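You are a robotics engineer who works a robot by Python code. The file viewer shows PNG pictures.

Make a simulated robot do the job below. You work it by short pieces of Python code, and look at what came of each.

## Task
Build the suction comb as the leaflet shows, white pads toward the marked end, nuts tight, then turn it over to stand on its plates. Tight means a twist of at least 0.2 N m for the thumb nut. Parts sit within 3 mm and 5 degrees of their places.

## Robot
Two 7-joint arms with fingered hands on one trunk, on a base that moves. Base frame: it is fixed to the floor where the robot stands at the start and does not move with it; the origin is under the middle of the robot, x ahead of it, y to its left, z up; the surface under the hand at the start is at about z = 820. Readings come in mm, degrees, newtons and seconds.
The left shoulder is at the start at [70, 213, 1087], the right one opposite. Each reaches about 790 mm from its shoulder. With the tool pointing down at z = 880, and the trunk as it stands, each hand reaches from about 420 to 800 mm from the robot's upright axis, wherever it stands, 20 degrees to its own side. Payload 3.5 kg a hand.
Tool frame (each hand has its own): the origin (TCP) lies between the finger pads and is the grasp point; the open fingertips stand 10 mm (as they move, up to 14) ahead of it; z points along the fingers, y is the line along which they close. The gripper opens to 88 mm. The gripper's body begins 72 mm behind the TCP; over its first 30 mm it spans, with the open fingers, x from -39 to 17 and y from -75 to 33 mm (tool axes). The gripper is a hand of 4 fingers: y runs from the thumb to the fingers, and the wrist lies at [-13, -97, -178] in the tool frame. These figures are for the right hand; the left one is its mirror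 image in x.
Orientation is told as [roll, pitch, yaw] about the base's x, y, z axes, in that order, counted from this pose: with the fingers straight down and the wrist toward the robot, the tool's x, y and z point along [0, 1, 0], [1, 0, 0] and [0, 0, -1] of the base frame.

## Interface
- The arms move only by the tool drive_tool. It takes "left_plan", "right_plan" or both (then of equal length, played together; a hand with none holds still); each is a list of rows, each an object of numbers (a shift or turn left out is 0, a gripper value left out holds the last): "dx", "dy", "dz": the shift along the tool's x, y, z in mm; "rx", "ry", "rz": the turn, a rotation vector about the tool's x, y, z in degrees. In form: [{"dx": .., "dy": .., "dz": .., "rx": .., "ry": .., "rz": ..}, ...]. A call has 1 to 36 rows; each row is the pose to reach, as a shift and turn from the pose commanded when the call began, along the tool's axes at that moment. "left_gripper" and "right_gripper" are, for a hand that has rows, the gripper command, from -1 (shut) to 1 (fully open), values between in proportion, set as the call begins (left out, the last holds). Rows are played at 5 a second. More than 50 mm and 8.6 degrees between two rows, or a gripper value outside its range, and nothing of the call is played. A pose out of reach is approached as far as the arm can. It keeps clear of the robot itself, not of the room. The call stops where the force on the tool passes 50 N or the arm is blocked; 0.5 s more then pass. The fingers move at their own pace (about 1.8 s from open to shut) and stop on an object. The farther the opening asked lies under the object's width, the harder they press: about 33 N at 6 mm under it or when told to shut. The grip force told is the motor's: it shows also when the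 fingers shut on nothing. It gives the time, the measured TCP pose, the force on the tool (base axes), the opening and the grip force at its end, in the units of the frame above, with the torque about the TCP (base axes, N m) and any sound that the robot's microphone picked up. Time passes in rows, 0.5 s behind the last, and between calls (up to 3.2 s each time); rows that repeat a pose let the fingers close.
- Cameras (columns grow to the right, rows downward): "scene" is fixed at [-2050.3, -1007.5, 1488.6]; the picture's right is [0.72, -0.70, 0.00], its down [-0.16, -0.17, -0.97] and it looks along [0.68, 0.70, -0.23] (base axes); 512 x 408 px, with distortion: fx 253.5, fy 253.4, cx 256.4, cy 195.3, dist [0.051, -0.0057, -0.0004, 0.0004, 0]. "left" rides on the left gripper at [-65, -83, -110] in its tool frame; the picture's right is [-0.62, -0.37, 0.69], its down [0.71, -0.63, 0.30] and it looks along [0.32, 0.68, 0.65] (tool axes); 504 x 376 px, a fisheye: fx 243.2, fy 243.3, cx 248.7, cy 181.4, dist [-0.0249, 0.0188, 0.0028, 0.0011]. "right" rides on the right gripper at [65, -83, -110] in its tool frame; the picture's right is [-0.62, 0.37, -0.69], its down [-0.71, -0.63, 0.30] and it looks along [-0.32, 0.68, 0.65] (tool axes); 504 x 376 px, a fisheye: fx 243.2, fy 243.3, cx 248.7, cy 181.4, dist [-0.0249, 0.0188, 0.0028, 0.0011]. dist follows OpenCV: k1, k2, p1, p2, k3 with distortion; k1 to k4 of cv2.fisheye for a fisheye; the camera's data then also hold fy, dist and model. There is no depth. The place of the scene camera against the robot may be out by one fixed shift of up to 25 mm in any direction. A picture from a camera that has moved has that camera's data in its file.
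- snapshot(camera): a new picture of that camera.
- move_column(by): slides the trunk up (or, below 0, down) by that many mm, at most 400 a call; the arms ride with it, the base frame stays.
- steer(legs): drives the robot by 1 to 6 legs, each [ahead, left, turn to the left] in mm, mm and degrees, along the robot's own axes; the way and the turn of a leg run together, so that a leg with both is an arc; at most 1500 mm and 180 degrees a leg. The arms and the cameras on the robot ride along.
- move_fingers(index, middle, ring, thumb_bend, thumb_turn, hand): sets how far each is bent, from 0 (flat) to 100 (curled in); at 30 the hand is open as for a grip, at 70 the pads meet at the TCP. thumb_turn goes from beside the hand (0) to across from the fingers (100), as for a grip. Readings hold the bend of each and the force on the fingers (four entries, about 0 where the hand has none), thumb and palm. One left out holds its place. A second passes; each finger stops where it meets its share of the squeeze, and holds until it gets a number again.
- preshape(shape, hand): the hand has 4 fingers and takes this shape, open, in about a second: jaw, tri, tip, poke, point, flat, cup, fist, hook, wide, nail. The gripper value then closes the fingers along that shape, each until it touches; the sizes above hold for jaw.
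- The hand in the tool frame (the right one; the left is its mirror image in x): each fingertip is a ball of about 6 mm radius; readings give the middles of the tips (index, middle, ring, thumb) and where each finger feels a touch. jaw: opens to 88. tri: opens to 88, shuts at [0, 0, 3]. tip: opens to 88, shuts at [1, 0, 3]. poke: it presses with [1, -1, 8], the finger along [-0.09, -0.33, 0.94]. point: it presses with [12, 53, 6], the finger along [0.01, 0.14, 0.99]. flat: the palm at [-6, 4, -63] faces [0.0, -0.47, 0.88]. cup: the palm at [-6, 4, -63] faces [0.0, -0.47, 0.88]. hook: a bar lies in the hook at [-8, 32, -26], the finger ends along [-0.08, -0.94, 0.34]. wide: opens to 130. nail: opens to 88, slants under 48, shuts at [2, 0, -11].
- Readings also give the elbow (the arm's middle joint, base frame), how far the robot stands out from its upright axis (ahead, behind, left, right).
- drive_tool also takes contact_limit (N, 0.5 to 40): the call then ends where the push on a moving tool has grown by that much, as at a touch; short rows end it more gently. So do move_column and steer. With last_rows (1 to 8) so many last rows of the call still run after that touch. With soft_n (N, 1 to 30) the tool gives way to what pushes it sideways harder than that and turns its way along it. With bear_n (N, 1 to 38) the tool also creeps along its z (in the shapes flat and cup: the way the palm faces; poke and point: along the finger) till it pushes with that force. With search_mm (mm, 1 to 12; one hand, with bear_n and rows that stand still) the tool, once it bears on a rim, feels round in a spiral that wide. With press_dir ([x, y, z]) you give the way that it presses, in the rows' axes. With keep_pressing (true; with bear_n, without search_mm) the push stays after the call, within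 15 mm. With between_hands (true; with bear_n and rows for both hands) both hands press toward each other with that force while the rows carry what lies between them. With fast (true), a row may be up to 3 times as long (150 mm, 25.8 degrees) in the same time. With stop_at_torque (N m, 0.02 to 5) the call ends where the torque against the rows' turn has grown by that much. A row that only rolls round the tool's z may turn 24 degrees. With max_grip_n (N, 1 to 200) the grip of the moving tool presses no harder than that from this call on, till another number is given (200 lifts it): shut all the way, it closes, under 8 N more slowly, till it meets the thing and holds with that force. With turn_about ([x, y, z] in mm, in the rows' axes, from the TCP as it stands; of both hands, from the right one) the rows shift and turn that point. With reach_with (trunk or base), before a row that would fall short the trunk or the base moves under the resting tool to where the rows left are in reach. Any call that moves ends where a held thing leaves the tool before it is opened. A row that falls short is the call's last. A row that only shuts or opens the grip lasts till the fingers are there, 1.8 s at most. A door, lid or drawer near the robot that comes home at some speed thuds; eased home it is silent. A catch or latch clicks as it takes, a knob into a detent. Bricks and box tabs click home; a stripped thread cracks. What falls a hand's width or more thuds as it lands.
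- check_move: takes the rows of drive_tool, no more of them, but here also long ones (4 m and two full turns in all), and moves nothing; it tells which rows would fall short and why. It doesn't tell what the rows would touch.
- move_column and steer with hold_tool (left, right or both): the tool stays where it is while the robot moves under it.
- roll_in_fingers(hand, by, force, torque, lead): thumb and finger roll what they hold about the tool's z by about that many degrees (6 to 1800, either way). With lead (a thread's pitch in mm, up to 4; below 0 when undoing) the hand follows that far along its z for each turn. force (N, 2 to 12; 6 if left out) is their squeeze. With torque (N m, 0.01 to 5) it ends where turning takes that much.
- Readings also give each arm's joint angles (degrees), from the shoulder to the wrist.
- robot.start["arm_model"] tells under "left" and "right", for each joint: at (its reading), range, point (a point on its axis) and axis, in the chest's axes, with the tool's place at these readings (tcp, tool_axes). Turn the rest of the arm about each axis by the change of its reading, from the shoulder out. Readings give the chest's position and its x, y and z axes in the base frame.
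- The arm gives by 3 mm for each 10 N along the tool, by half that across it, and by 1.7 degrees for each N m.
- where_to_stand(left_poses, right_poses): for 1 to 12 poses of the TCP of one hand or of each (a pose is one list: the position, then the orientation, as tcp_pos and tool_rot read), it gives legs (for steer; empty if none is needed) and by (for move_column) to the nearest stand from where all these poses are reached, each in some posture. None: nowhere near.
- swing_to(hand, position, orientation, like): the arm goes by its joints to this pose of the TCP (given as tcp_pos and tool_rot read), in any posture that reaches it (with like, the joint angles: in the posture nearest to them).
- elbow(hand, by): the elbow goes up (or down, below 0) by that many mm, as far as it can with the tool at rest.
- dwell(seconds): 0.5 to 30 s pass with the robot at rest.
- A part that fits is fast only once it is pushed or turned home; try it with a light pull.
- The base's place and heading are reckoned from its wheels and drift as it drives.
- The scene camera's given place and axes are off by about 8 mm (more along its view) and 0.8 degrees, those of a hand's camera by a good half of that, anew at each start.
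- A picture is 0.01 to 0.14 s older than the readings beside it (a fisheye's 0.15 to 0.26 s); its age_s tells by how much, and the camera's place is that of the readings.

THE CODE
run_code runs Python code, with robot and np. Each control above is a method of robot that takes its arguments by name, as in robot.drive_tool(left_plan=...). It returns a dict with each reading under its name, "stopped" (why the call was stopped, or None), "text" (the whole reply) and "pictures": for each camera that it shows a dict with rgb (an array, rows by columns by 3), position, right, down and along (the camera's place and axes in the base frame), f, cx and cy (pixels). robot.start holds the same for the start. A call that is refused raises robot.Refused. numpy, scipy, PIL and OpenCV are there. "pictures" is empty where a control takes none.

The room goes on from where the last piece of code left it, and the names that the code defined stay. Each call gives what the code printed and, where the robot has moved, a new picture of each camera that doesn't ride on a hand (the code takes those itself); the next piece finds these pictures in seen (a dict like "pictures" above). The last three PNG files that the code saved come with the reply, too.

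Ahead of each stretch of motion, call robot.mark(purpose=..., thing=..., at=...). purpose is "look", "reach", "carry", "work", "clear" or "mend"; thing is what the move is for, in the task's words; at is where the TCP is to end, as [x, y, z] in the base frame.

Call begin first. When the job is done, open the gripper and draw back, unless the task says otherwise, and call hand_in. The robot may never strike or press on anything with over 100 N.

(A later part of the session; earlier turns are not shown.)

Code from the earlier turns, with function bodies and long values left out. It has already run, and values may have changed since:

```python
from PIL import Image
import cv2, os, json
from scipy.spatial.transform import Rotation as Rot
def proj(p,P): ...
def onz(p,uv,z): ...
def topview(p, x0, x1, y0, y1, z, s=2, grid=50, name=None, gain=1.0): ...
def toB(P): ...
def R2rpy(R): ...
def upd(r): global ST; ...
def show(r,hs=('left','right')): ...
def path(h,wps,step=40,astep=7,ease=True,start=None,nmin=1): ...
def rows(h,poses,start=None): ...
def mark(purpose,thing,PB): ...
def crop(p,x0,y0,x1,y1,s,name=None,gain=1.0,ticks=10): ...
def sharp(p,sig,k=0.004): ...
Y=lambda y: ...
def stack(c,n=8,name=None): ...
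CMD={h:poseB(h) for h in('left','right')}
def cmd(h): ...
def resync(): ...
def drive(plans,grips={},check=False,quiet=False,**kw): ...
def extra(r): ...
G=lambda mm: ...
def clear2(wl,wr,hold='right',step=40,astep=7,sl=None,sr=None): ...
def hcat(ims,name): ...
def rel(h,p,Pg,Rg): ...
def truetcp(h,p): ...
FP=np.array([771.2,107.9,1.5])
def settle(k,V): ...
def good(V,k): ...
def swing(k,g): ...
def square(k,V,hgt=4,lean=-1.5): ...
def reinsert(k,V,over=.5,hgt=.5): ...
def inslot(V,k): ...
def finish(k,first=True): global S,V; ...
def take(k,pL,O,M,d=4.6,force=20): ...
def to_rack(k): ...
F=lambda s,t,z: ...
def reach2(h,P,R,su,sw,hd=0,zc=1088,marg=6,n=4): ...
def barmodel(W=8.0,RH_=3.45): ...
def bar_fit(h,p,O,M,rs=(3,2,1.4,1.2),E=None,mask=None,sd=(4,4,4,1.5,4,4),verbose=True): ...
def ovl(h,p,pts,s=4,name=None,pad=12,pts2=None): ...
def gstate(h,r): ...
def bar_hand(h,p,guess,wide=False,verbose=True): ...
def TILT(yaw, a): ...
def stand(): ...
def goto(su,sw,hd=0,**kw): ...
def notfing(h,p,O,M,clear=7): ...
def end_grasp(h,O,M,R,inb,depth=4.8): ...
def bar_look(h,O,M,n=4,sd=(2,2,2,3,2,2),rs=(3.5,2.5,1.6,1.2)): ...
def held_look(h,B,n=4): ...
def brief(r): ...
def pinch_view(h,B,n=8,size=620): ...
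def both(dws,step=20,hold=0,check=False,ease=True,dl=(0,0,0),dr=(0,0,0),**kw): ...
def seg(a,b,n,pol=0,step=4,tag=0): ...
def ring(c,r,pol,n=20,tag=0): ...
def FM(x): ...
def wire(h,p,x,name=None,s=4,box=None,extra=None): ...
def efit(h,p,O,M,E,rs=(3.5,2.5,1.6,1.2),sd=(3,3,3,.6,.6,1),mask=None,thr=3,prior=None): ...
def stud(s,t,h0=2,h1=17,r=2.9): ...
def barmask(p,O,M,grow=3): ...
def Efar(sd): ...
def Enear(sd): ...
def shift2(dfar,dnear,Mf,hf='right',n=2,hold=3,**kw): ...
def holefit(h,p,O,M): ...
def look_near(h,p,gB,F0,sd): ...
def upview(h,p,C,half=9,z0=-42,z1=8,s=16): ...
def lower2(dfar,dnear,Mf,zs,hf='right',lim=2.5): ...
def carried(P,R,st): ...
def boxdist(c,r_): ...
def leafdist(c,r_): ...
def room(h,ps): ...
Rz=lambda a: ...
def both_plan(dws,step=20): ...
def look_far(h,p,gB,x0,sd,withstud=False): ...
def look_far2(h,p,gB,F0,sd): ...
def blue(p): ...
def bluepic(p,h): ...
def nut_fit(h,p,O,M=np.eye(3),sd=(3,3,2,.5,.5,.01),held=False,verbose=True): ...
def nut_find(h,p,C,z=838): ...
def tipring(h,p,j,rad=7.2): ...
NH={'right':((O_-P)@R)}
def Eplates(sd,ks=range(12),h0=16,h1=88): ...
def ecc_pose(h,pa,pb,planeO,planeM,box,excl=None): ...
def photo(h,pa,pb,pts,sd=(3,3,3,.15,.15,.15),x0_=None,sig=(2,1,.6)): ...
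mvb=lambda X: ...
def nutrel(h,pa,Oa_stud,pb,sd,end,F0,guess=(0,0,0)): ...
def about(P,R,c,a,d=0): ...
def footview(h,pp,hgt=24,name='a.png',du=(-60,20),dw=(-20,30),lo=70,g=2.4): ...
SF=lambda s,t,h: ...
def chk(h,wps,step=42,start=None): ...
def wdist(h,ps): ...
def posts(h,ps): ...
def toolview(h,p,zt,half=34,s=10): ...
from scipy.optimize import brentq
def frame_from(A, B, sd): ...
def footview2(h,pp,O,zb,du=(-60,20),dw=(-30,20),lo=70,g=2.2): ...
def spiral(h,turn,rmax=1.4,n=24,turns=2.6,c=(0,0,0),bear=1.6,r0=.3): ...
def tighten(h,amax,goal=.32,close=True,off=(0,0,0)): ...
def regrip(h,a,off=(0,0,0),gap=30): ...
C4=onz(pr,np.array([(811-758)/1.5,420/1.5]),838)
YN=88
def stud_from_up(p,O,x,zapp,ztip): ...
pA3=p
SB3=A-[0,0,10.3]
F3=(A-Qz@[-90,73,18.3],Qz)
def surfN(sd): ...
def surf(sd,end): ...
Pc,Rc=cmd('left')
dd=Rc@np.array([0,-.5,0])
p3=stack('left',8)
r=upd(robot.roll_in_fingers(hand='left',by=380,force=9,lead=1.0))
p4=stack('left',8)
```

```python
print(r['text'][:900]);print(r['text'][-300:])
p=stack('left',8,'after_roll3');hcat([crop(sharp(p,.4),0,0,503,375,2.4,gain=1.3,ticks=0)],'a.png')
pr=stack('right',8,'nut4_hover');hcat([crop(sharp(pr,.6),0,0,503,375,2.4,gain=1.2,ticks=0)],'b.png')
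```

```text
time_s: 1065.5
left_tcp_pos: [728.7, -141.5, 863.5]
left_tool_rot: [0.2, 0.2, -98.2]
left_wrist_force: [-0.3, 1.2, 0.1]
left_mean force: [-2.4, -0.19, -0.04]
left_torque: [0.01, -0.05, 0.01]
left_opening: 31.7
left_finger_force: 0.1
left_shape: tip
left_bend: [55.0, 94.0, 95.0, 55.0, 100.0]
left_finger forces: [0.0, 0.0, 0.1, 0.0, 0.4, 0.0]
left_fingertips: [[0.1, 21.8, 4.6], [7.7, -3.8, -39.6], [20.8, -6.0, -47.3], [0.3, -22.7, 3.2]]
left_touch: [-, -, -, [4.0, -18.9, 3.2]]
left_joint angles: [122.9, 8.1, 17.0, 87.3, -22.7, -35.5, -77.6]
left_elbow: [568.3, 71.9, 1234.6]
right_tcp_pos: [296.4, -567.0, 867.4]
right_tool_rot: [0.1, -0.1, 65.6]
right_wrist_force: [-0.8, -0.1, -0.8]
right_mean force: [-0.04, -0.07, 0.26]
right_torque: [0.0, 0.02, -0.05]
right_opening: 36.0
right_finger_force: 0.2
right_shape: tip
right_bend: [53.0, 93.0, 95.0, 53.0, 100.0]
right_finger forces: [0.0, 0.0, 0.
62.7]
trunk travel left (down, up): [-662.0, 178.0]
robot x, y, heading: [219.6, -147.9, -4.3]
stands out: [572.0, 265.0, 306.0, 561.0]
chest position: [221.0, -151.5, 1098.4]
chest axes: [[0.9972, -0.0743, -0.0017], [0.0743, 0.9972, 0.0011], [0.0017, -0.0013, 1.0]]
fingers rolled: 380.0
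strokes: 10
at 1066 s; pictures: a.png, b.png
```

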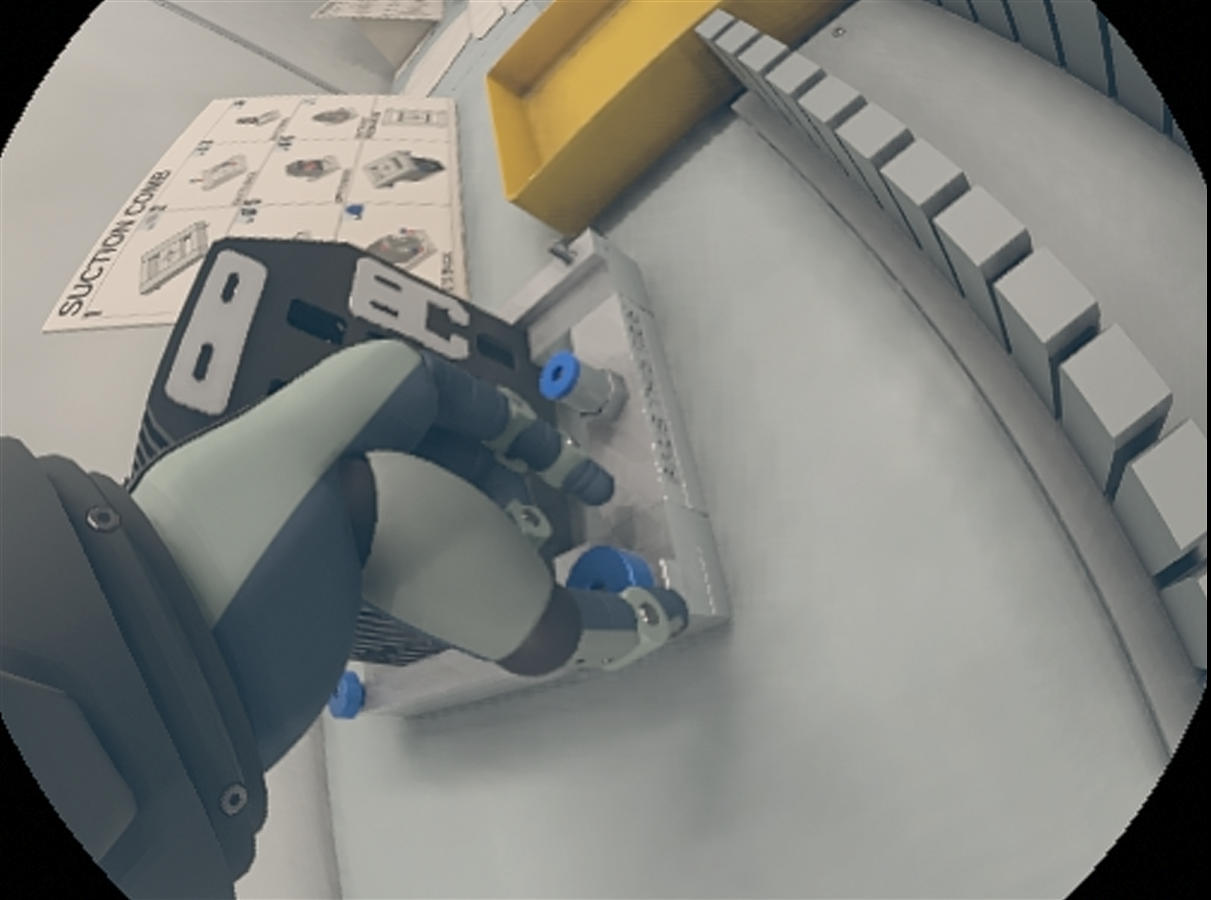

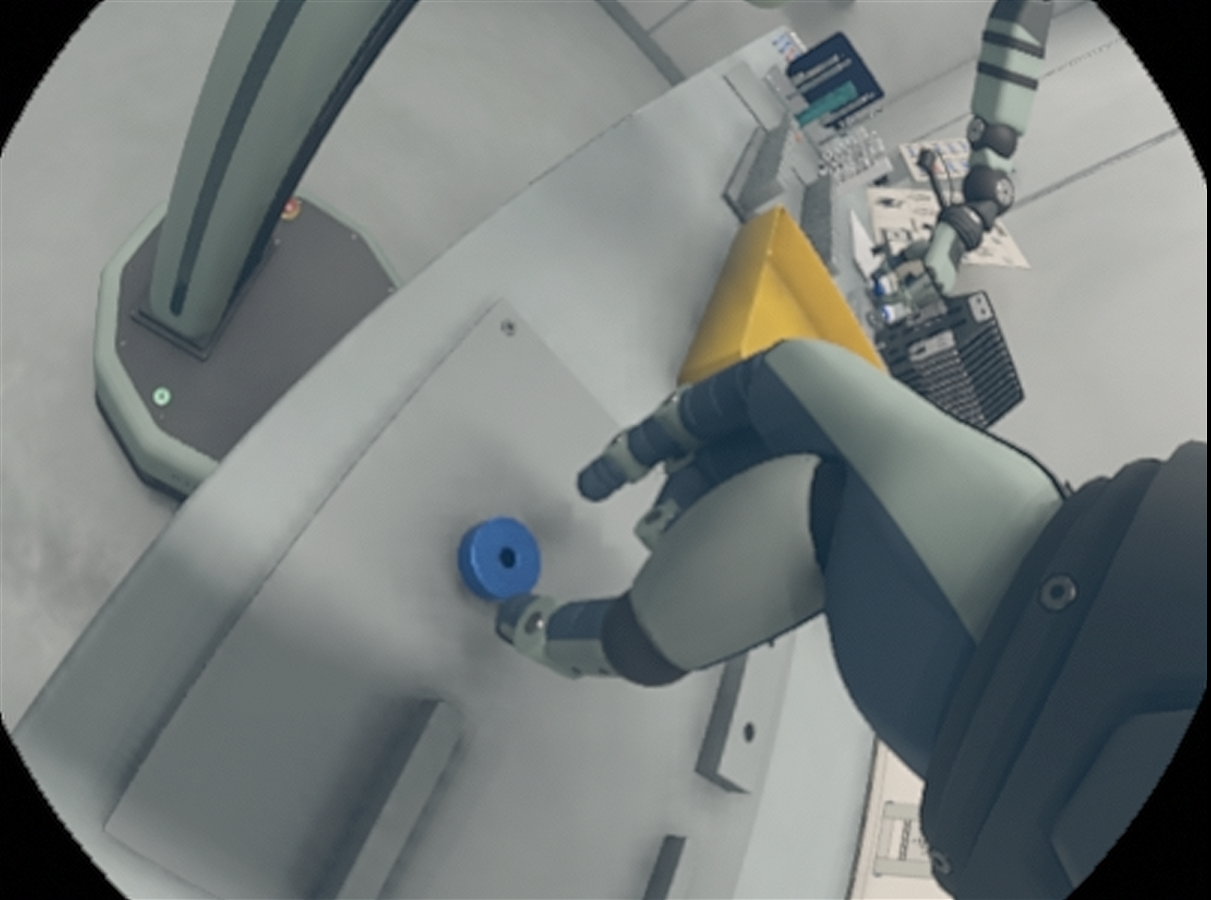

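```python
k=2.4
nl=onz(p,np.array([249,243.5]),864);fl=onz(p,np.array([340,695])/k,864);nr=onz(p,np.array([553,247])/k,860);ft=onz(p,np.array([559,376])/k,869)
print(nl,fl,nr,ft,np.degrees(np.arctan2(*(fl-nl)[[1,0]])),np.degrees(np.arctan2(*(nl-nr)[[1,0]]))-90)
P,R=truetcp('left',p);print((nl-P)@R)
```

```text
[734.14147267 156.15942917 864.        ] [908.58814222 143.00021321 864.        ] [721.55641732  16.32623771 860.        ] [726.34694196  90.6118559  869.        ] -4.313881728511176 -5.142792245647527
[ 8.49534101 -8.34652579 -1.14362475]
at 1066 s; pictures: none, as the robot has not moved
```

```python
hd=-4.7;Qz=Rot.from_euler('z',hd,degrees=True).as_matrix();c_=nl-Qz@[-90,73,0];FP[:]=[c_[0]-2.5,c_[1],hd];print(FP)
resync();Pc,Rc=cmd('left');mark('mend','thumb nut',nl);Rg=Y(42)
wps=[(Pc+[-5,4,8],Rc),(Pc+[-14,8,22],Y(-72)),(nl+[-40,15,36],Y(-35)),(nl+[-28,14,38],Y(10)),(nl+[-5,4,34],Rg)]
ps=[(Pc+[-2,2,2],Rc)]+path('left',wps,14,8,start=CMD['left']);print(room('left',[CMD['left']]+ps)[0],posts('left',ps))
if drive({'left':ps},check=True):
    r=drive({'left':ps},max_grip_n=30);gstate('left',r)
    r=upd(robot.preshape(shape='tri',hand='left'));gstate('left',r)
    p=stack('left',8);hcat([crop(sharp(p,.4),130,0,503,376,2.6,gain=1.3,ticks=20)],'a.png')
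    On,Mn,pts=nut_fit('left',p,nut_find('left',p,nl,864),sd=(3,3,1,1,1,.01))
```

```text
[815.35732635  76.03043416  -4.7       ]
[-8 -6 -4  2  6  8 10 13 19 19 19 20 22 24 26 25 24 23 23 22] [ 77  78  83  84  81  81  82  85  90  94  96  99 102 105 111 117 123 125 125]
every row is in reach
t 1069.8 stopped None
left B [728.  159.7 898.7] rpyB [ 0.  -0.2 42. ] F [-0.3  0.8  0.3] T [0.01 0.   0.  ] open 31.1 grip 0.0 q [139.4, -13.4, 33.6, 106.4, 42.1, -5.3, 41.0]
None 0.0 [0.0, 0.1, 0.0, 0.0, 0.0, 0.0] touch None tips [[0.1, 21.8, 4.6], [7.7, -3.8, -39.6], [20.8, -6.0, -47.3], [0.3, -22.7, 3.2]] None [0.01 0.   0.  ] 1069.8
None 0.0 [0.1, 0.1, 0.0, 0.1, 0.0, 0.0] touch None tips [[-6.0, 48.7, 2.4], [7.9, 46.3, 3.0], [20.8, -6.0, -47.3], [-0.1, -50.3, 0.7]] None [-0.04 -0.02  0.01] 1070.7
nut [736.1 155.9 863.9] tilt [-0.4 -1.4] {0: (24, -0.43), 1: (28, 0.0), 2: (21, 0.13)}
at 1072 s; pictures: scene, a.png
```

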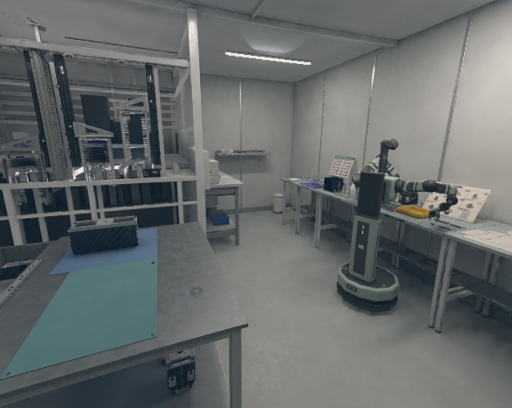

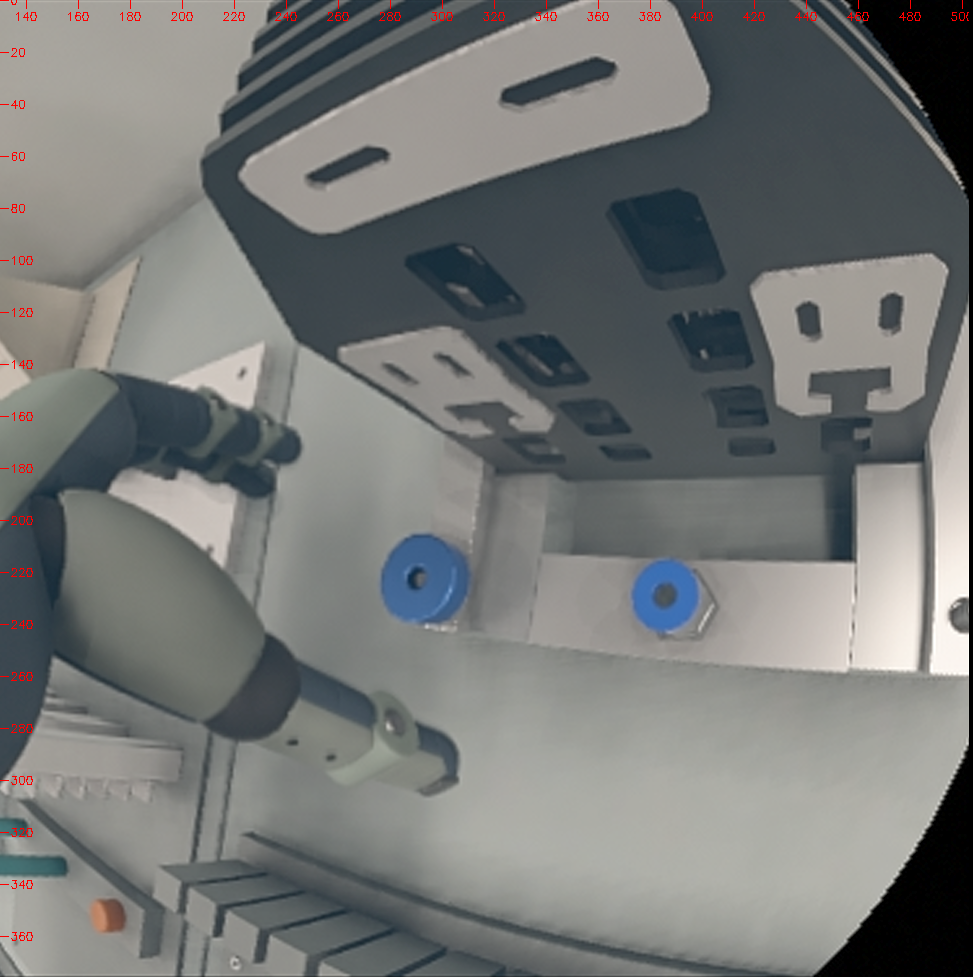

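```python
def tri_down(h,p,On,Rg,TL):
    Pg,Rg2=rel(h,p,On-Rg@TL,Rg);Pc,Rc=cmd(h);rv=Rot.from_matrix(Rg2@Rc.T).as_rotvec()
    ps=[(Pc+(Pg-Pc)*[x,x,z],Rot.from_rotvec(x*rv).as_matrix()@Rc) for x,z in((.3,.03),(.6,.1),(.85,.2),(1,.3),(1,.45),(1,.65),(1,.85),(1,1),(1,1),(1,1),(1,1))]
    print(room(h,ps)[0]);r=drive({h:ps},{h:G(35)},contact_limit=5,quiet=True);gstate(h,r)
    p=stack(h,6);P,R=truetcp(h,p);O_,M_,pts=nut_fit(h,p,P+R@TL,sd=(3,3,1,.5,.5,.01));print('in tool',((O_-P)@R).round(1));hcat([toolview(h,p,3)],'b.png');return (O_-P)@R
TL=np.array([-.3,1.2,-.4]);t_=tri_down('left',p,On,Y(43),TL)
```

```text
[21 19 17 15 14 13 12 12 12 12 12]
None 0.1 [0.0, 0.0, 0.0, 0.0, 0.0, 0.0] touch None tips [[-6.4, 22.9, 3.1], [7.8, 23.9, 4.4], [21.2, -5.9, -45.8], [-0.3, -23.6, 1.2]] [-0.3, 0.14, -0.3] [ 0.03 -0.01 -0.02] 1076.2
nut [737.2 158.  863. ] tilt [0.3 0.1] {0: (24, -0.32), 1: (28, 0.02), 2: (5, 0.06)}
in tool [0.1 0.9 0.3]
at 1076 s; pictures: scene, b.png
```

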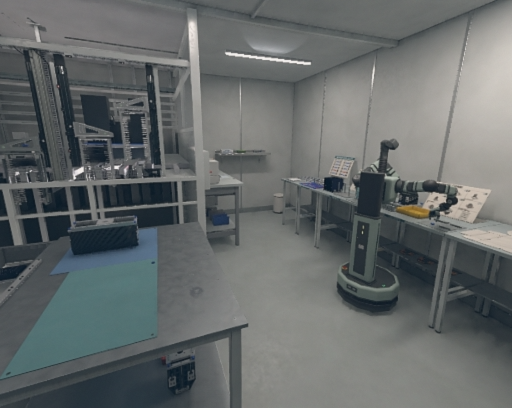

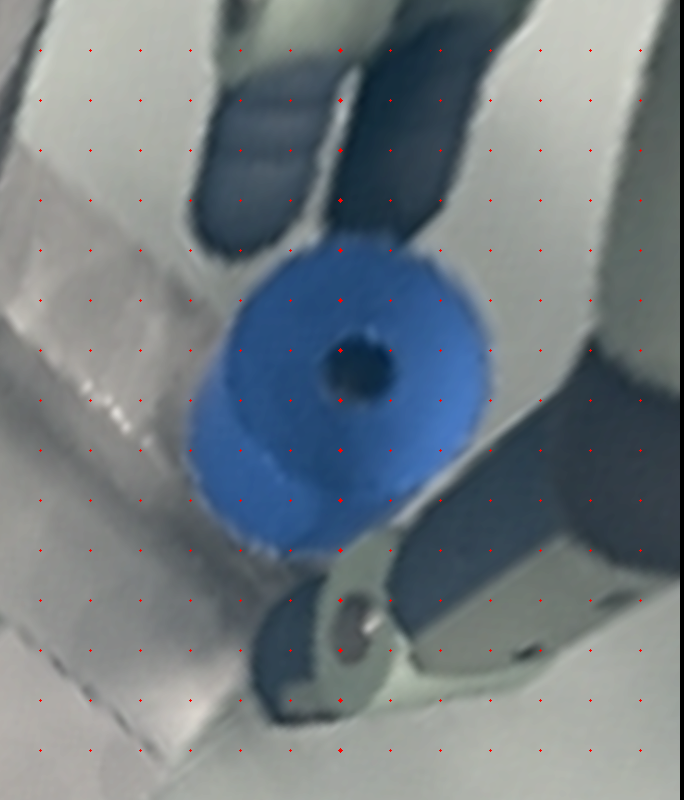

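```python
Pc,Rc=cmd('left');Pc=Pc+[0,0,-.4];mark('work','thumb nut',Pc)
r=drive({'left':[(Pc,Rc)]*6},{'left':G(8)},max_grip_n=30,quiet=True);gstate('left',r)
r=tighten('left',24,.3,close=False)
```

```text
None 29.9 [17.5, 20.2, 0.0, 0.0, 28.0, 0.0] touch [[-7.2, 11.0, 2.5], [8.1, 9.5, 3.0], None, [-1.4, -11.0, 2.4]] tips [[-9.5, 11.9, 2.4], [9.9, 12.4, 2.1], [21.2, -5.2, -53.6], [-2.0, -14.1, 1.6]] [-0.11, -1.9, -0.02] [ 0.05 -0.03  0.05] 1078.3
every row is in reach
t 1081.6 stopped None
left B [736.1 151.6 862.4] rpyB [-0.5 -0.1 18.8] F [ 0.5 -7.9  1.6] T [ 0.01  0.04 -0.1 ] open 10.0 grip 12.4 q [132.9, -5.2, 31.7, 109.3, 31.7, 10.8, 16.2]
   > left_touch: [[-5.3, 6.8, 3.3], [9.0, 12.9, 4.7], -, [-0.6, -8.0, 1.4]]
None 12.4 [13.4, 17.6, 0.1, 0.0, 13.6, 0.0] touch [[-5.3, 6.8, 3.3], [9.0, 12.9, 4.7], None, [-0.6, -8.0, 1.4]] tips [[-6.7, 4.9, 1.4], [9.2, 13.7, 4.0], [20.9, -4.2, -55.0], [-1.3, -8.4, 1.5]] None [ 0.01  0.04 -0.1 ] 1081.6
nut in tool [ 5.4  3.1 -1.1] [737.6 158.6 863.8]
at 1082 s; pictures: scene
```

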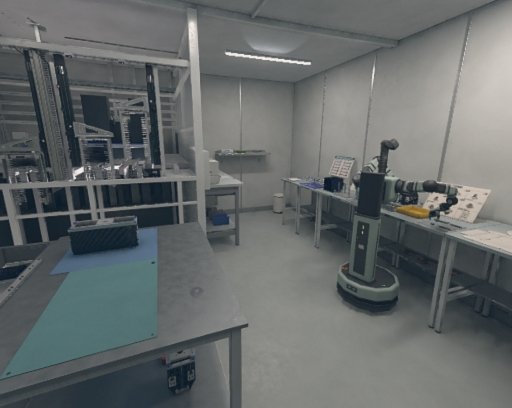

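```python
mark('mend','thumb nut',Pc);CMD['left']=(Pc.copy(),CMD['left'][1])
t_=regrip('left',24,gap=31)
```

```text
[[ 12 179]]
None 0.1 [0.0, 0.0, 0.1, 0.1, 0.1, 0.1] touch None tips [[-7.4, 20.9, 2.9], [6.8, 22.5, 2.6], [21.1, -6.4, -47.1], [-0.4, -22.6, 2.9]] [-0.25, 0.05, -0.1] [-0.04  0.03  0.02] 1085.5
nut in tool [ 0.7  1.8 -0.8] [736.3 158.4 863.3]
at 1086 s; pictures: scene
```

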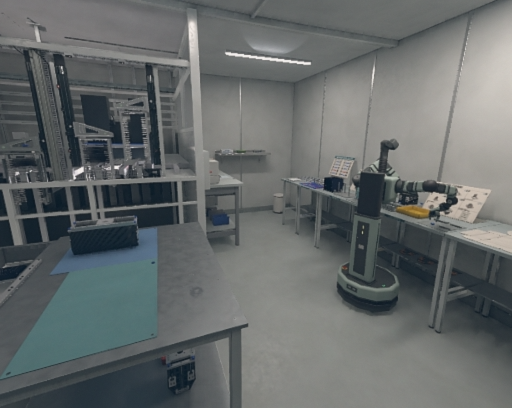

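```python
Pc,Rc=cmd('left');Pc=Pc+Rc@np.array([1.6,.3,0]);mark('work','thumb nut',Pc)
r=drive({'left':[(Pc,Rc)]*6},{'left':G(8)},max_grip_n=33,quiet=True);gstate('left',r)
def steps(h,seq,goal=.28):
    for a in seq:
        Pc,Rc=cmd(h);r=drive({h:[about(Pc,Rc,Pc,-x) for x in np.arange(2,a+.1,2)]},quiet=True);gstate(h,r);F_=toB(r[h+'_wrist_force']);print('   force',F_.round(1))
        if toB(r[h+'_torque'])[2]>=goal or np.hypot(*F_[:2])>5: break
    return r
r=steps('left',(8,4,4,4))
```

```text
None 33.2 [15.9, 20.1, 0.0, 0.0, 31.2, 0.1] touch [[-7.0, 11.9, 3.0], [4.5, 12.2, 3.7], None, [0.7, -9.8, 2.4]] tips [[-8.8, 13.5, 3.6], [7.1, 14.0, 3.1], [21.0, -6.2, -53.1], [0.6, -14.1, 2.1]] [-0.87, -0.19, 0.13] [ 0.02 -0.02  0.06] 1087.2
None 30.7 [13.3, 11.3, 0.0, 0.0, 26.7, 0.0] touch [[-9.4, 10.1, 2.5], [10.6, 7.9, 1.7], None, [-1.1, -9.2, 2.2]] tips [[-10.7, 12.3, 3.7], [13.4, 9.8, 1.4], [21.1, -2.8, -54.6], [-2.2, -13.1, 1.6]] None [0.02 0.01 0.05] 1088.5
   force [-2.3 -2.1 -0.1]
None 32.4 [29.6, 24.7, 0.0, 0.0, 28.3, 0.1] touch [[-2.1, 13.3, 3.4], [11.2, 8.8, 2.9], None, [-1.2, -9.9, 2.7]] tips [[-2.6, 14.9, 2.2], [13.7, 11.4, 1.6], [21.1, -2.8, -54.6], [-0.7, -13.7, 2.4]] None [ 0.02 -0.03 -0.13] 1089.3
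   force [-0.4 -4.2  0.4]
None 31.7 [20.1, 41.4, 0.1, 0.0, 37.8, 0.0] touch [[-11.2, 11.6, 3.5], [2.9, 10.5, 2.6], None, [-7.0, -11.4, 1.5]] tips [[-10.3, 15.1, 3.6], [5.1, 10.8, 2.2], [21.1, -2.8, -54.6], [-6.3, -13.3, 1.9]] None [-0.05  0.02  0.3 ] 1090.2
   force [-3.9  5.9  0.5]
at 1090 s; pictures: scene
```

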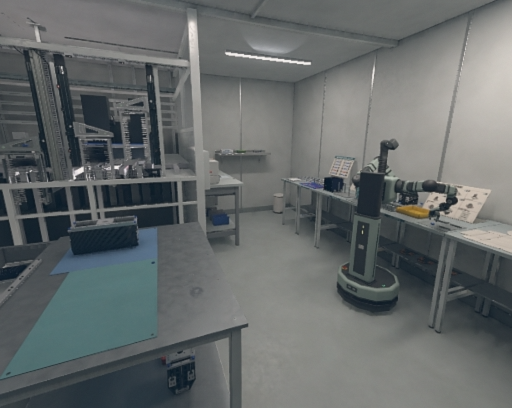

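```python
s0=robot.snapshot(camera='left');print(s0.keys(),s0.get('time_s'),s0.get('text','')[:200])
Pc,Rc=cmd('left')
r=drive({'left':[(Pc,Rc)]*3},{'left':G(36)},quiet=True);gstate('left',r)
q=s0['pictures']['left'] if 'pictures' in s0 else s0
Image.fromarray(cv2.resize(q['rgb'][150:300,170:330],None,fx=5,fy=5,interpolation=cv2.INTER_CUBIC)).save('a.png')
```

```text
dict_keys(['stopped', 'text', 'taken', 'pictures']) None taken
None 0.1 [0.1, 0.0, 0.1, 0.0, 0.1, 0.0] touch None tips [[-7.8, 24.0, 2.8], [6.8, 24.4, 3.2], [20.5, -6.0, -46.6], [0.4, -25.3, 2.1]] [-0.09, -0.45, 0.26] [ 0.   -0.01  0.01] 1093.4
at 1093 s; pictures: scene, a.png
```

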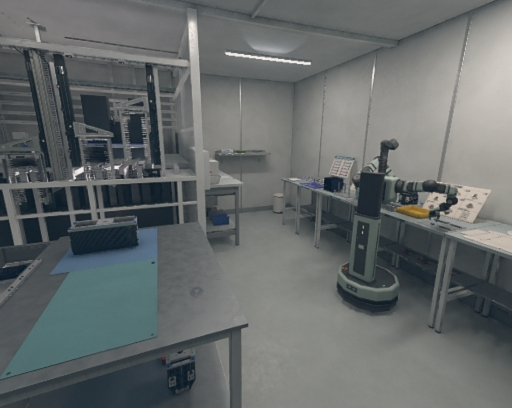

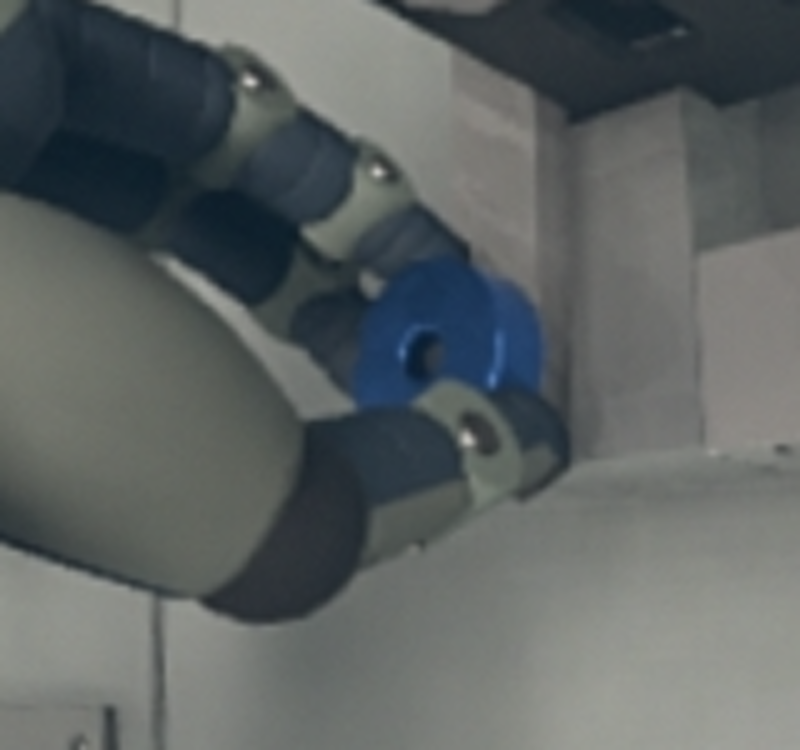

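```python
Pc,Rc=cmd('left');print(R2rpy(Rc));mark('mend','thumb nut',Pc)
ps=[about(Pc,Rc,Pc,16*x,np.array([0,0,12*x])) for x in(.2,.5,.8,1)]
r=drive({'left':ps},quiet=True)
r=upd(robot.preshape(shape='tip',hand='left'));gstate('left',r)
p=stack('left',8);P,R=truetcp('left',p);On,Mn,pts=nut_fit('left',p,nut_find('left',p,P,863.5),sd=(3,3,1,1,1,.01))
TL=np.array([-.9,.3,-.6]);Rg=Y(43);Pg,Rg2=rel('left',p,On-Rg@TL,Rg);Pc,Rc=cmd('left');print(Pg-Pc)
ps=[(Pc+(Pg-Pc)*[x,x,z],Rg2) for x,z in((.5,.03),(1,.1),(1,.25),(1,.5),(1,.8),(1,1),(1,1),(1,1),(1,1))]
r=drive({'left':ps},{'left':G(32)},max_grip_n=28,contact_limit=5,quiet=True);gstate('left',r)
p=stack('left',6);P,R=truetcp('left',p);O_,M_,pts=nut_fit('left',p,P+R@TL,sd=(3,3,1,.5,.5,.01));t_=(O_-P)@R;print('in tool',t_.round(1));hcat([toolview('left',p,3)],'b.png')
```

```text
[-0.09120695  0.01781631 27.20271722]
None 0.1 [0.1, 0.1, 0.1, 0.0, 0.1, 0.0] touch None tips [[-1.6, 47.2, 3.0], [6.4, -3.5, -35.2], [20.5, -6.0, -46.6], [0.2, -49.5, 1.1]] None [ 0.01 -0.01 -0.01] 1095.6
nut [737.  156.8 862.3] tilt [-0.3 -0.6] {0: (24, -0.36), 1: (28, 0.04), 2: (14, 0.07)}
[  0.8662459    0.33154858 -11.68257648]
None 0.0 [0.1, 0.0, 0.1, 0.0, 0.1, 0.0] touch None tips [[-0.2, 22.2, 3.5], [6.5, -3.2, -38.9], [21.3, -6.5, -45.7], [-0.2, -22.9, 3.2]] [-0.06, -0.39, -0.26] [ 0.03 -0.01 -0.03] 1097.5
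nut [736.1 156.7 863.6] tilt [-0.1 -0. ] {0: (24, -0.32), 1: (28, 0.0), 2: (4, 0.23)}
in tool [-1.   1.3 -0.6]
at 1098 s; pictures: scene, b.png
```

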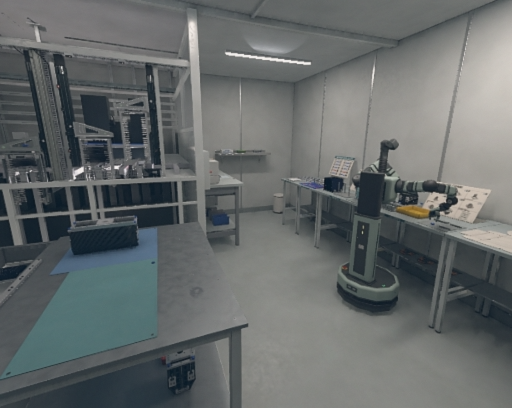

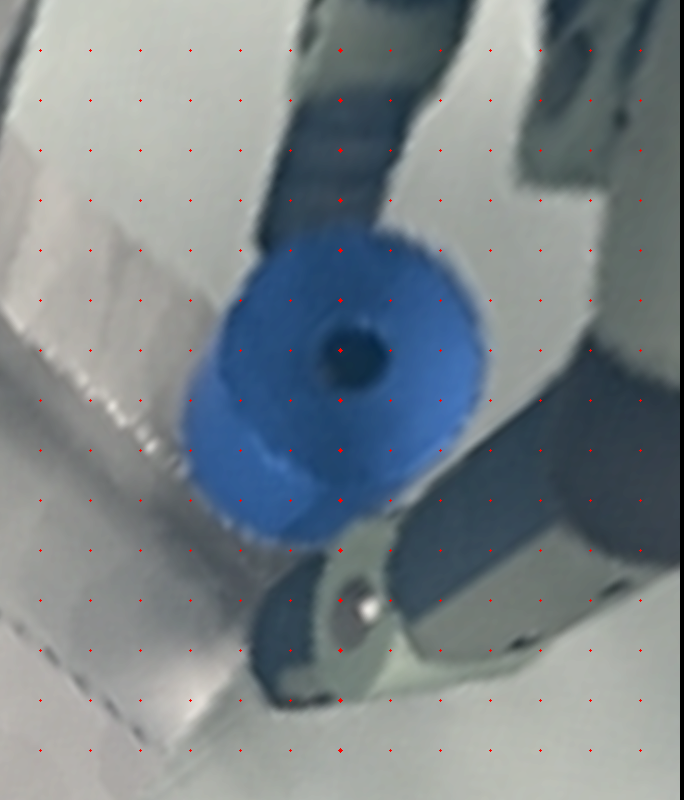

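```python
Pc,Rc=cmd('left');Pc=Pc+Rc@np.array([-.2,.7,0]);mark('work','thumb nut',Pc)
r=drive({'left':[(Pc,Rc)]*5},{'left':G(8)},max_grip_n=30,quiet=True);gstate('left',r)
r=steps('left',(8,4,4,4,4),goal=.265)
Pc,Rc=cmd('left');r=drive({'left':[(Pc,Rc)]*3},{'left':G(32)},quiet=True);gstate('left',r);print(R2rpy(Rc))
```

```text
None 30.4 [27.7, 0.0, 0.0, 0.0, 28.6, 0.0] touch [[-0.3, 11.6, 3.3], None, None, [-0.3, -13.3, 2.5]] tips [[-0.5, 14.6, 3.1], [7.5, -1.3, -48.3], [20.9, -5.1, -53.8], [0.5, -16.1, 2.3]] [-0.74, 0.29, 0.25] [-0.01 -0.   -0.03] 1099.4
None 30.1 [28.4, 0.0, 0.0, 0.0, 30.1, 0.0] touch [[0.1, 12.0, 2.7], None, None, [-1.6, -12.2, 2.8]] tips [[-0.5, 14.6, 3.1], [7.2, -2.3, -48.7], [21.2, -3.9, -55.8], [-1.9, -15.6, 2.1]] None [0.03 0.03 0.08] 1100.5
   force [-3.5  0.6 -0.5]
None 30.3 [28.2, 0.1, 0.0, 0.0, 30.0, 0.0] touch [[0.2, 11.7, 3.3], None, None, [-2.8, -12.2, 1.7]] tips [[-0.5, 14.6, 3.1], [7.2, -2.3, -48.7], [21.2, -3.9, -55.8], [-3.3, -14.5, 2.0]] None [0.01 0.02 0.12] 1101.2
   force [-3.8  1.4 -0.8]
None 30.1 [29.4, 0.1, 0.1, 0.2, 29.9, 0.0] touch [[-2.1, 12.1, 3.6], None, None, [-3.2, -12.5, 1.7]] tips [[-0.5, 14.6, 3.1], [7.2, -2.3, -48.7], [21.2, -3.9, -55.8], [-4.6, -15.0, 2.5]] None [ 0.02 -0.    0.21] 1101.8
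   force [-3.4  2.8  0.1]
None 30.0 [30.1, 0.1, 0.0, 0.0, 30.8, 0.1] touch [[-1.2, 11.8, 3.2], None, None, [-4.2, -11.7, 1.1]] tips [[-0.5, 14.6, 3.1], [7.2, -2.3, -48.7], [21.2, -3.9, -55.8], [-4.6, -15.0, 2.5]] None [-0.   -0.02  0.26] 1102.5
   force [-3.7  2.2 -0.4]
None 30.3 [30.6, 0.1, 0.0, 0.0, 31.6, 0.1] touch [[-1.4, 12.7, 3.3], None, None, [-3.5, -12.1, 2.3]] tips [[-0.5, 14.6, 3.1], [7.2, -2.3, -48.7], [21.2, -3.9, -55.8], [-4.9, -15.1, 1.3]] None [-0.    0.03  0.28] 1103.1
   force [-2.3  2.4 -0.9]
None 0.0 [0.1, 0.0, 0.0, 0.0, 0.1, 0.0] touch None tips [[0.1, 22.1, 4.5], [6.8, -2.6, -39.6], [20.7, -5.6, -47.4], [0.3, -23.0, 3.2]] [-0.13, 1.15, -0.57] [-0.04  0.03 -0.01] 1104.6
[ 0.28780526 -0.20255633 19.7098721 ]
at 1105 s; pictures: scene
```

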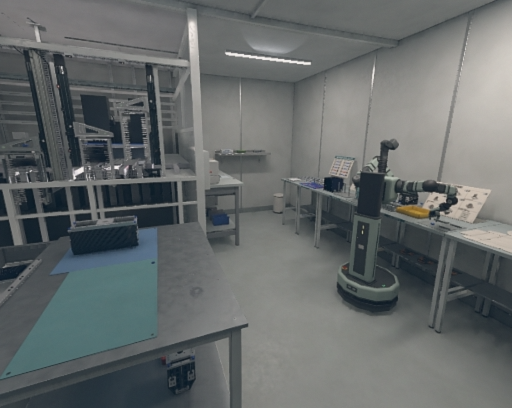

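```python
pr=stack('right',8,'nut4_hover');On=nut_find('right',pr,C4);On,Mn,pts=nut_fit('right',pr,On,sd=(3,3,2,.5,.5,.01))
TR=np.array([0.2,.8,-1.8]);Rg=Y(YN);Pg,Rg2=rel('right',pr,On-Rg@TR,Rg)
Pc,Rc=cmd('left');WL=(np.array([735,275,1015.]),Y(65))
wl=[(Pc+[-1,2,20],Y(24)),(Pc+[-8,25,60],Y(32)),WL]
pl=path('left',wl,32,7,start=CMD['left']);pl=[(Pc+[0,0,6],Rc)]+pl;print(room('left',pl)[0],posts('left',pl),wdist('left',pl))
prr=path('right',[(Pg+[0,0,14],Rg2),(Pg,Rg2)],11,7,start=CMD['right'],nmin=len(pl)-2);n=max(len(pl),len(prr)+2)
pl+=[pl[-1]]*(n-len(pl));prr+=[prr[-1]]*(n-len(prr))
mark('reach','thumb nut',Pg)
if drive({'left':pl,'right':prr},check=True):
    r=drive({'left':pl,'right':prr})
    p=stack('right',6);P,R=truetcp('right',p);O_,M_,pts=nut_fit('right',p,P+R@TR,sd=(3,3,1,.5,.5,.01));t_=(O_-P)@R;print('in tool',t_.round(1));hcat([toolview('right',p,3)],'b.png')
```

```text
nut [ 488.6 -411.1  838.4] tilt [-0.9 -0.6] {0: (24, -0.18), 1: (25, 0.03), 2: (21, -0.09)}
[  9  13  28  47  60  77  96 111 122 128] [120 120 114 109  97  88  84  86  90  93] [386 386 383 382 389 398 409 421 431 435]
every row is in reach
t 1107.1 stopped None
left B [ 738.7  273.  1015.8] rpyB [ 0.1  0.4 64.7] F [ 0.3 -0.5 -0.1] T [-0.03  0.03  0.01] open 31.7 grip 0.2 q [146.6, -4.4, 27.2, 92.3, 53.1, -27.0, 33.1]
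right B [ 489.2 -410.4  837.6] rpyB [ 0.1 -0.1 87.9] F [0.4 0.2 0.1] T [-0.03 -0.02 -0.01] open 36.0 grip 0.1 q [74.1, 138.7, 87.9, 127.9, 65.5, -38.3, -168.0]
nut [ 488.6 -412.9  838. ] tilt [-0.5 -0.2] {0: (24, -0.09), 1: (28, 0.02), 2: (17, -0.13)}
in tool [ 1.2 -0.3 -2.1]
at 1107 s; pictures: scene, b.png
```

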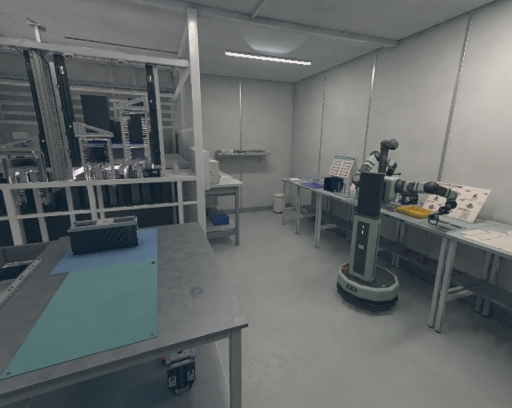

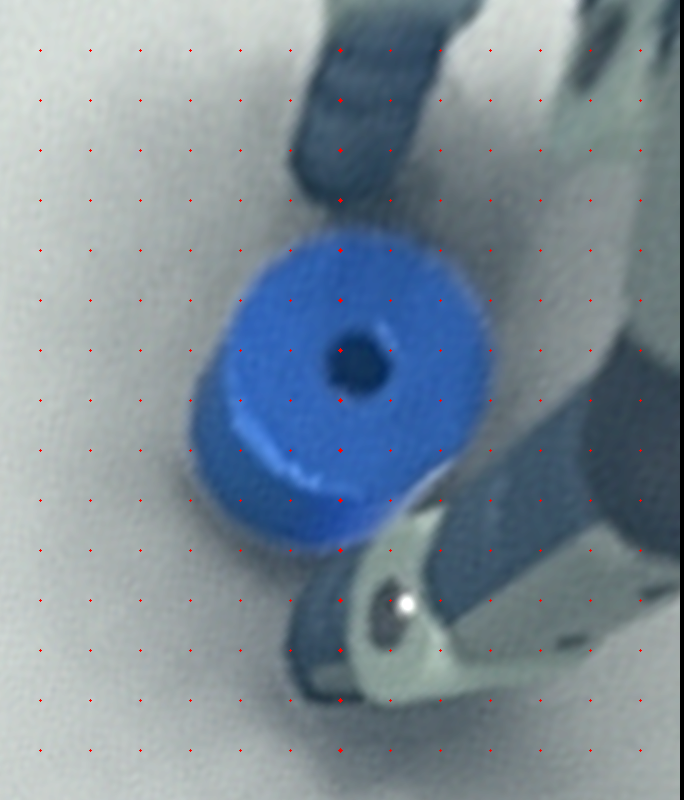

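```python
Pc,Rc=cmd('right');Pc=Pc+Rc@((t_-TR)*[.8,.8,0])
r=drive({'right':[(Pc,Rc)]*6},{'right':G(14)},max_grip_n=6,quiet=True);gstate('right',r)
p=stack('right',6);P,R=truetcp('right',p);O_,M_,pts=nut_fit('right',p,P+R@TR,held=True,sd=(3,3,.5,3,3,.01));NH['right']=(O_-P)@R;print('in tool',NH['right'].round(1),(R.T@M_[:,2]).round(3))
hd=-4.7;Qz=Rot.from_euler('z',hd,degrees=True).as_matrix();c_=np.array([736.3,157,0])-Qz@[-90,73,0];FP[:]=[c_[0]-2.5,c_[1],hd];SR=F(-90,-73,861.5)+[2.5,0,0];print(FP,SR)
Pc,Rc=cmd('right')
w2=[(Pc+[2,0,25],Rc),(Pc+[45,5,75],Rc),(np.array([650,-300,935.]),Y(85)),(np.array([690,-120,935.]),Y(70)),(np.array([695,-15,930.]),Y(15)),(SR+[-12,-6,48],Y(-40)),(SR+[0,0,33],Y(-44))]
ps=[(Pc+[0,0,6],Rc)]+path('right',w2,40,8,start=CMD['right']);print(room('right',ps),wdist('right',ps))
print(robot.check_move(right_plan=rows('right',w2+[(SR+[0,0,2],Y(-30)),(SR+[0,0,2],Y(-57))],CMD['right']))['text'][:250]);print(clear2([CMD['left']],w2,None)[0])
print([(yw,int(room('right',[(SR+[0,0,2],Y(yw))])[0,0])) for yw in range(-65,-15,5)])
```

```text
None 6.5 [5.2, 0.0, 0.0, 0.0, 5.4, 0.0] touch [[1.1, 11.9, 2.7], None, None, [-0.4, -12.8, 2.0]] tips [[-0.4, 16.1, 2.9], [-6.6, -3.2, -46.7], [-20.9, -6.0, -51.8], [0.3, -17.6, 2.1]] [-0.01, 0.1, 0.25] [ 0.   -0.01  0.01] 1108.7
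nut [ 489.1 -410.8  838.2] tilt [-2.3 -0.2] {0: (24, -0.1), 1: (10, 0.06), 2: (8, -0.17)}
in tool [ 0.8  1.8 -2.3] [ 0.042 -0.003 -0.999]
[817.51585368  76.87100499  -4.7       ] [724.33697774  11.49094152 861.5       ]
[[449 448 434 414 377 341 306 271 232 193 155 119  97  86  75  65  55  45  35  31  30  30  30  29  28  27  19  13]
 [276 282 277 267 245 223 201 182 173 165 156 148 142 139 136 134 133 133 134 134 131 129 127 125 124 123 117 109]] [300 297 300 304 298 297 301 305 291 281 276 277 274 266 260 258 260 266 277 288 298 310 324 339 356 373 389 401]
every row is in reach
right fingertips at the last pose, as now bent (base frame): [[677.0, -279.0, 860.0], [666.0, -262.0, 910.0], [652.0, -261.0, 915.0], [671.0, -246.0, 861.0]]
[590 567 543 508 474 441 407 371 335 299 265 245 236 227 219 211 200 188 173 158 146 135 126 113 103  94  88  82  80]
[(-65, -5), (-60, 5), (-55, 13), (-50, 14), (-45, 14), (-40, 12), (-35, 9), (-30, 7), (-25, 4), (-20, 2)]
at 1109 s; pictures: scene
```

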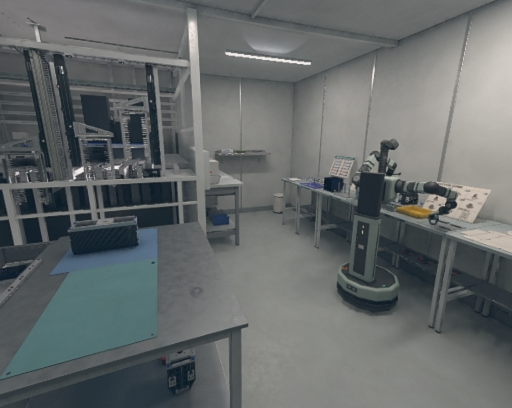

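```python
mark('carry','thumb nut',SR+[0,0,14])
if drive({'right':ps},check=True): r=drive({'right':ps+[ps[-1]]*3});gstate('right',r)
p=stack('right',8,'nut4_over')
P,R=truetcp('right',p);O_,M_,pts=nut_fit('right',p,P+R@NH['right'],held=True,sd=(3,3,.3,3,3,.01));print('in tool',((O_-P)@R).round(1),(R.T@M_[:,2]).round(3))
hcat([crop(sharp(p,.7),0,0,376,376,2.6,gain=1.3,ticks=20)],'a.png')
im,r_=upview('right',p,O_,half=16,z0=-58,s=14);hcat([im],'b.png');print(r_)
```

```text
every row is in reach
t 1115.6 stopped None
right B [723.6  11.3 894. ] rpyB [ -0.2   0.  -43.8] F [-0.   0.3 -0.5] T [-0.04 -0.02  0.02] open 21.2 grip 5.9 q [131.1, -12.9, 47.3, 101.2, 72.2, -21.9, 67.9]
   > right_mean force: [0.03, 0.2, -0.3]
   > right_touch: [[1.0, 11.3, 2.4], -, -, [-0.8, -12.5, 2.4]]
None 5.9 [4.9, 0.0, 0.0, 0.1, 5.0, 0.0] touch [[1.0, 11.3, 2.4], None, None, [-0.8, -12.5, 2.4]] tips [[-0.4, 16.1, 2.9], [-7.3, -2.8, -47.7], [-20.7, -4.4, -53.4], [0.3, -16.6, 1.9]] [0.03, 0.2, -0.3] [-0.04 -0.02  0.02] 1115.6
nut [724.8  10.8 896.1] tilt [ 1.7 -0.3] {0: (24, -0.12), 1: (10, 0.06)}
in tool [ 0.9  1.6 -2.3] [ 0.015  0.025 -1.   ]
[-0.98795176 -0.15476216  0.        ]
at 1116 s; pictures: scene, a.png, b.png
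```

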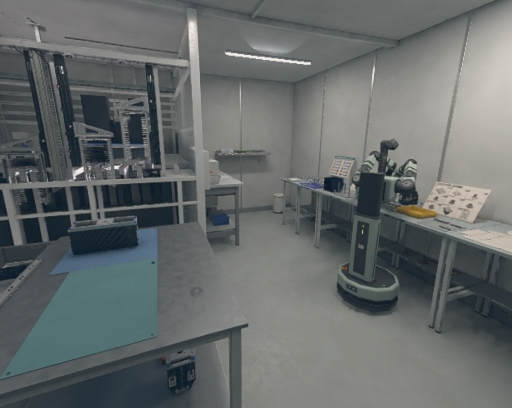

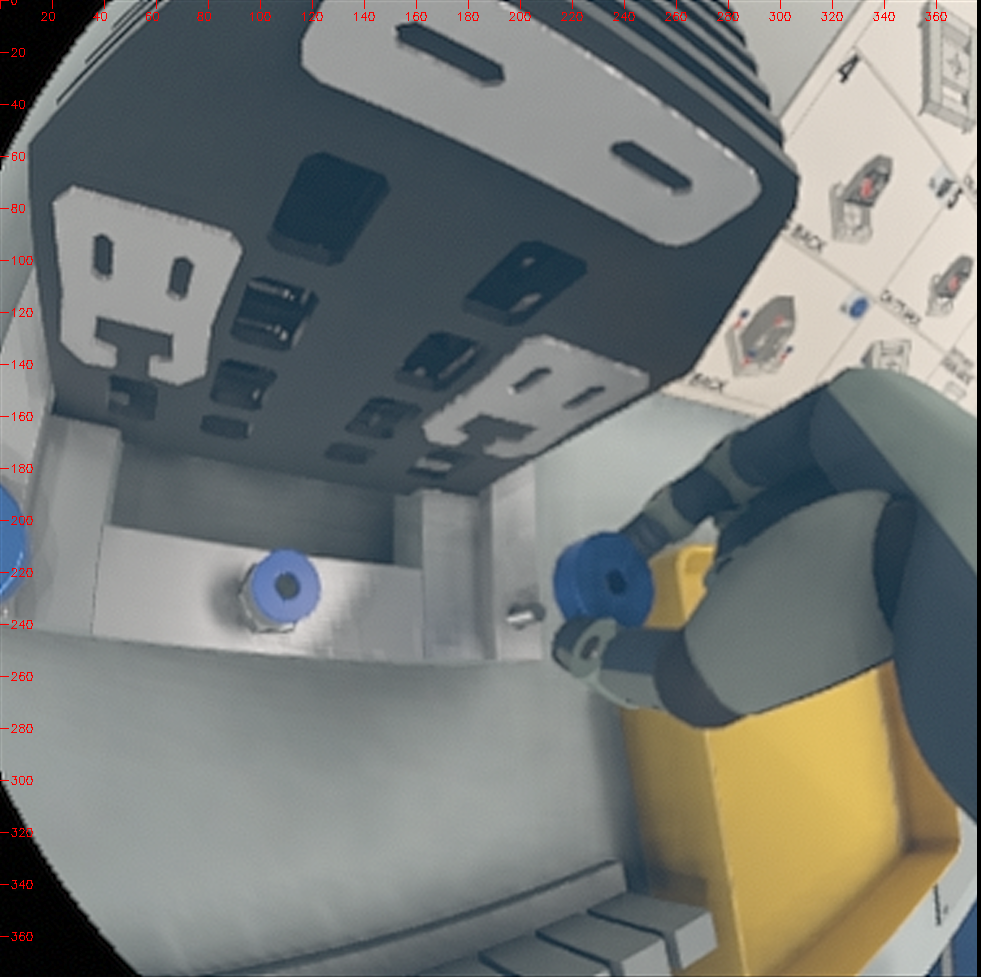

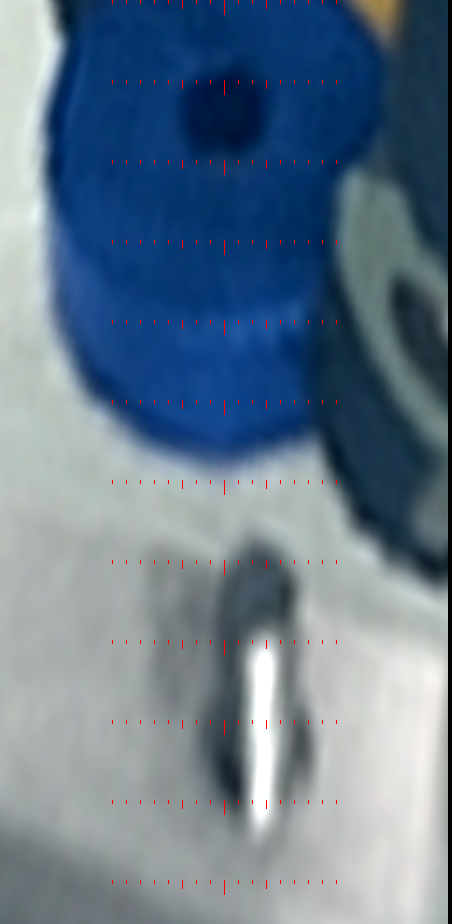

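```python
def fit_top(h,p,uv):
    a=sharp(p,.6 if h=='right' else .35)['rgb'].astype(np.float32);b=a[...,2]-a[...,0];im=topview(dict(p,rgb=np.dstack([b,b,b])),*(lambda c:(c[0]-14,c[0]+14,c[1]-14,c[1]+14))(onz(p,uv,870)),870,8,0)[...,0]
    m=(im>.5*np.percentile(im,90)).astype(np.uint8);cs,_=cv2.findContours(m,cv2.RETR_EXTERNAL,cv2.CHAIN_APPROX_NONE);(x,y),(A,B),_=cv2.fitEllipse(max(cs,key=len));c=onz(p,uv,870)
    X=np.array([c[0]+14-y/8,c[1]+14-x/8,870]);print(A/8,B/8);return proj(p,X[None])[0]
for h,pp,O0,x,za,uv in(('left',pA3,np.array([733.36,149.98,892.9]),-2.95,-32.7,np.array([130+651/2.6,577/2.6])),('right',p,O_,2.4,-34.4,np.array([286/2.6,586/2.6]))):
    uvf=fit_top(h,pp,uv)
    z=brentq(lambda z:np.linalg.norm((stud_from_up(pp,O0,x,za,z)-onz(pp,uvf,z+9.2))[:2])-73.03,840,880);A=stud_from_up(pp,O0,x,za,z);print(h,z,A,A-O0)
for z in(860,862,864): print(z,stud_from_up(p,O_,2.4,-34.4,z)-O_)
```

```text
15.263373374938965 15.786930084228516
left 859.9262556845512 [730.64927795 151.17673122 859.92625568] [ -2.71072205   1.19673122 -32.97374432]
15.584522247314453 16.62186622619629
right 862.2506294287833 [722.38036848  10.8209476  862.25062943] [ -2.42544092   0.03669177 -33.82498295]
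860 [ -2.21268759  -1.56070264 -36.07561237]
862 [ -2.40174877  -0.1411936  -34.07561237]
864 [ -2.59080995   1.27831545 -32.07561237]
at 1116 s; pictures: none, as the robot has not moved
```

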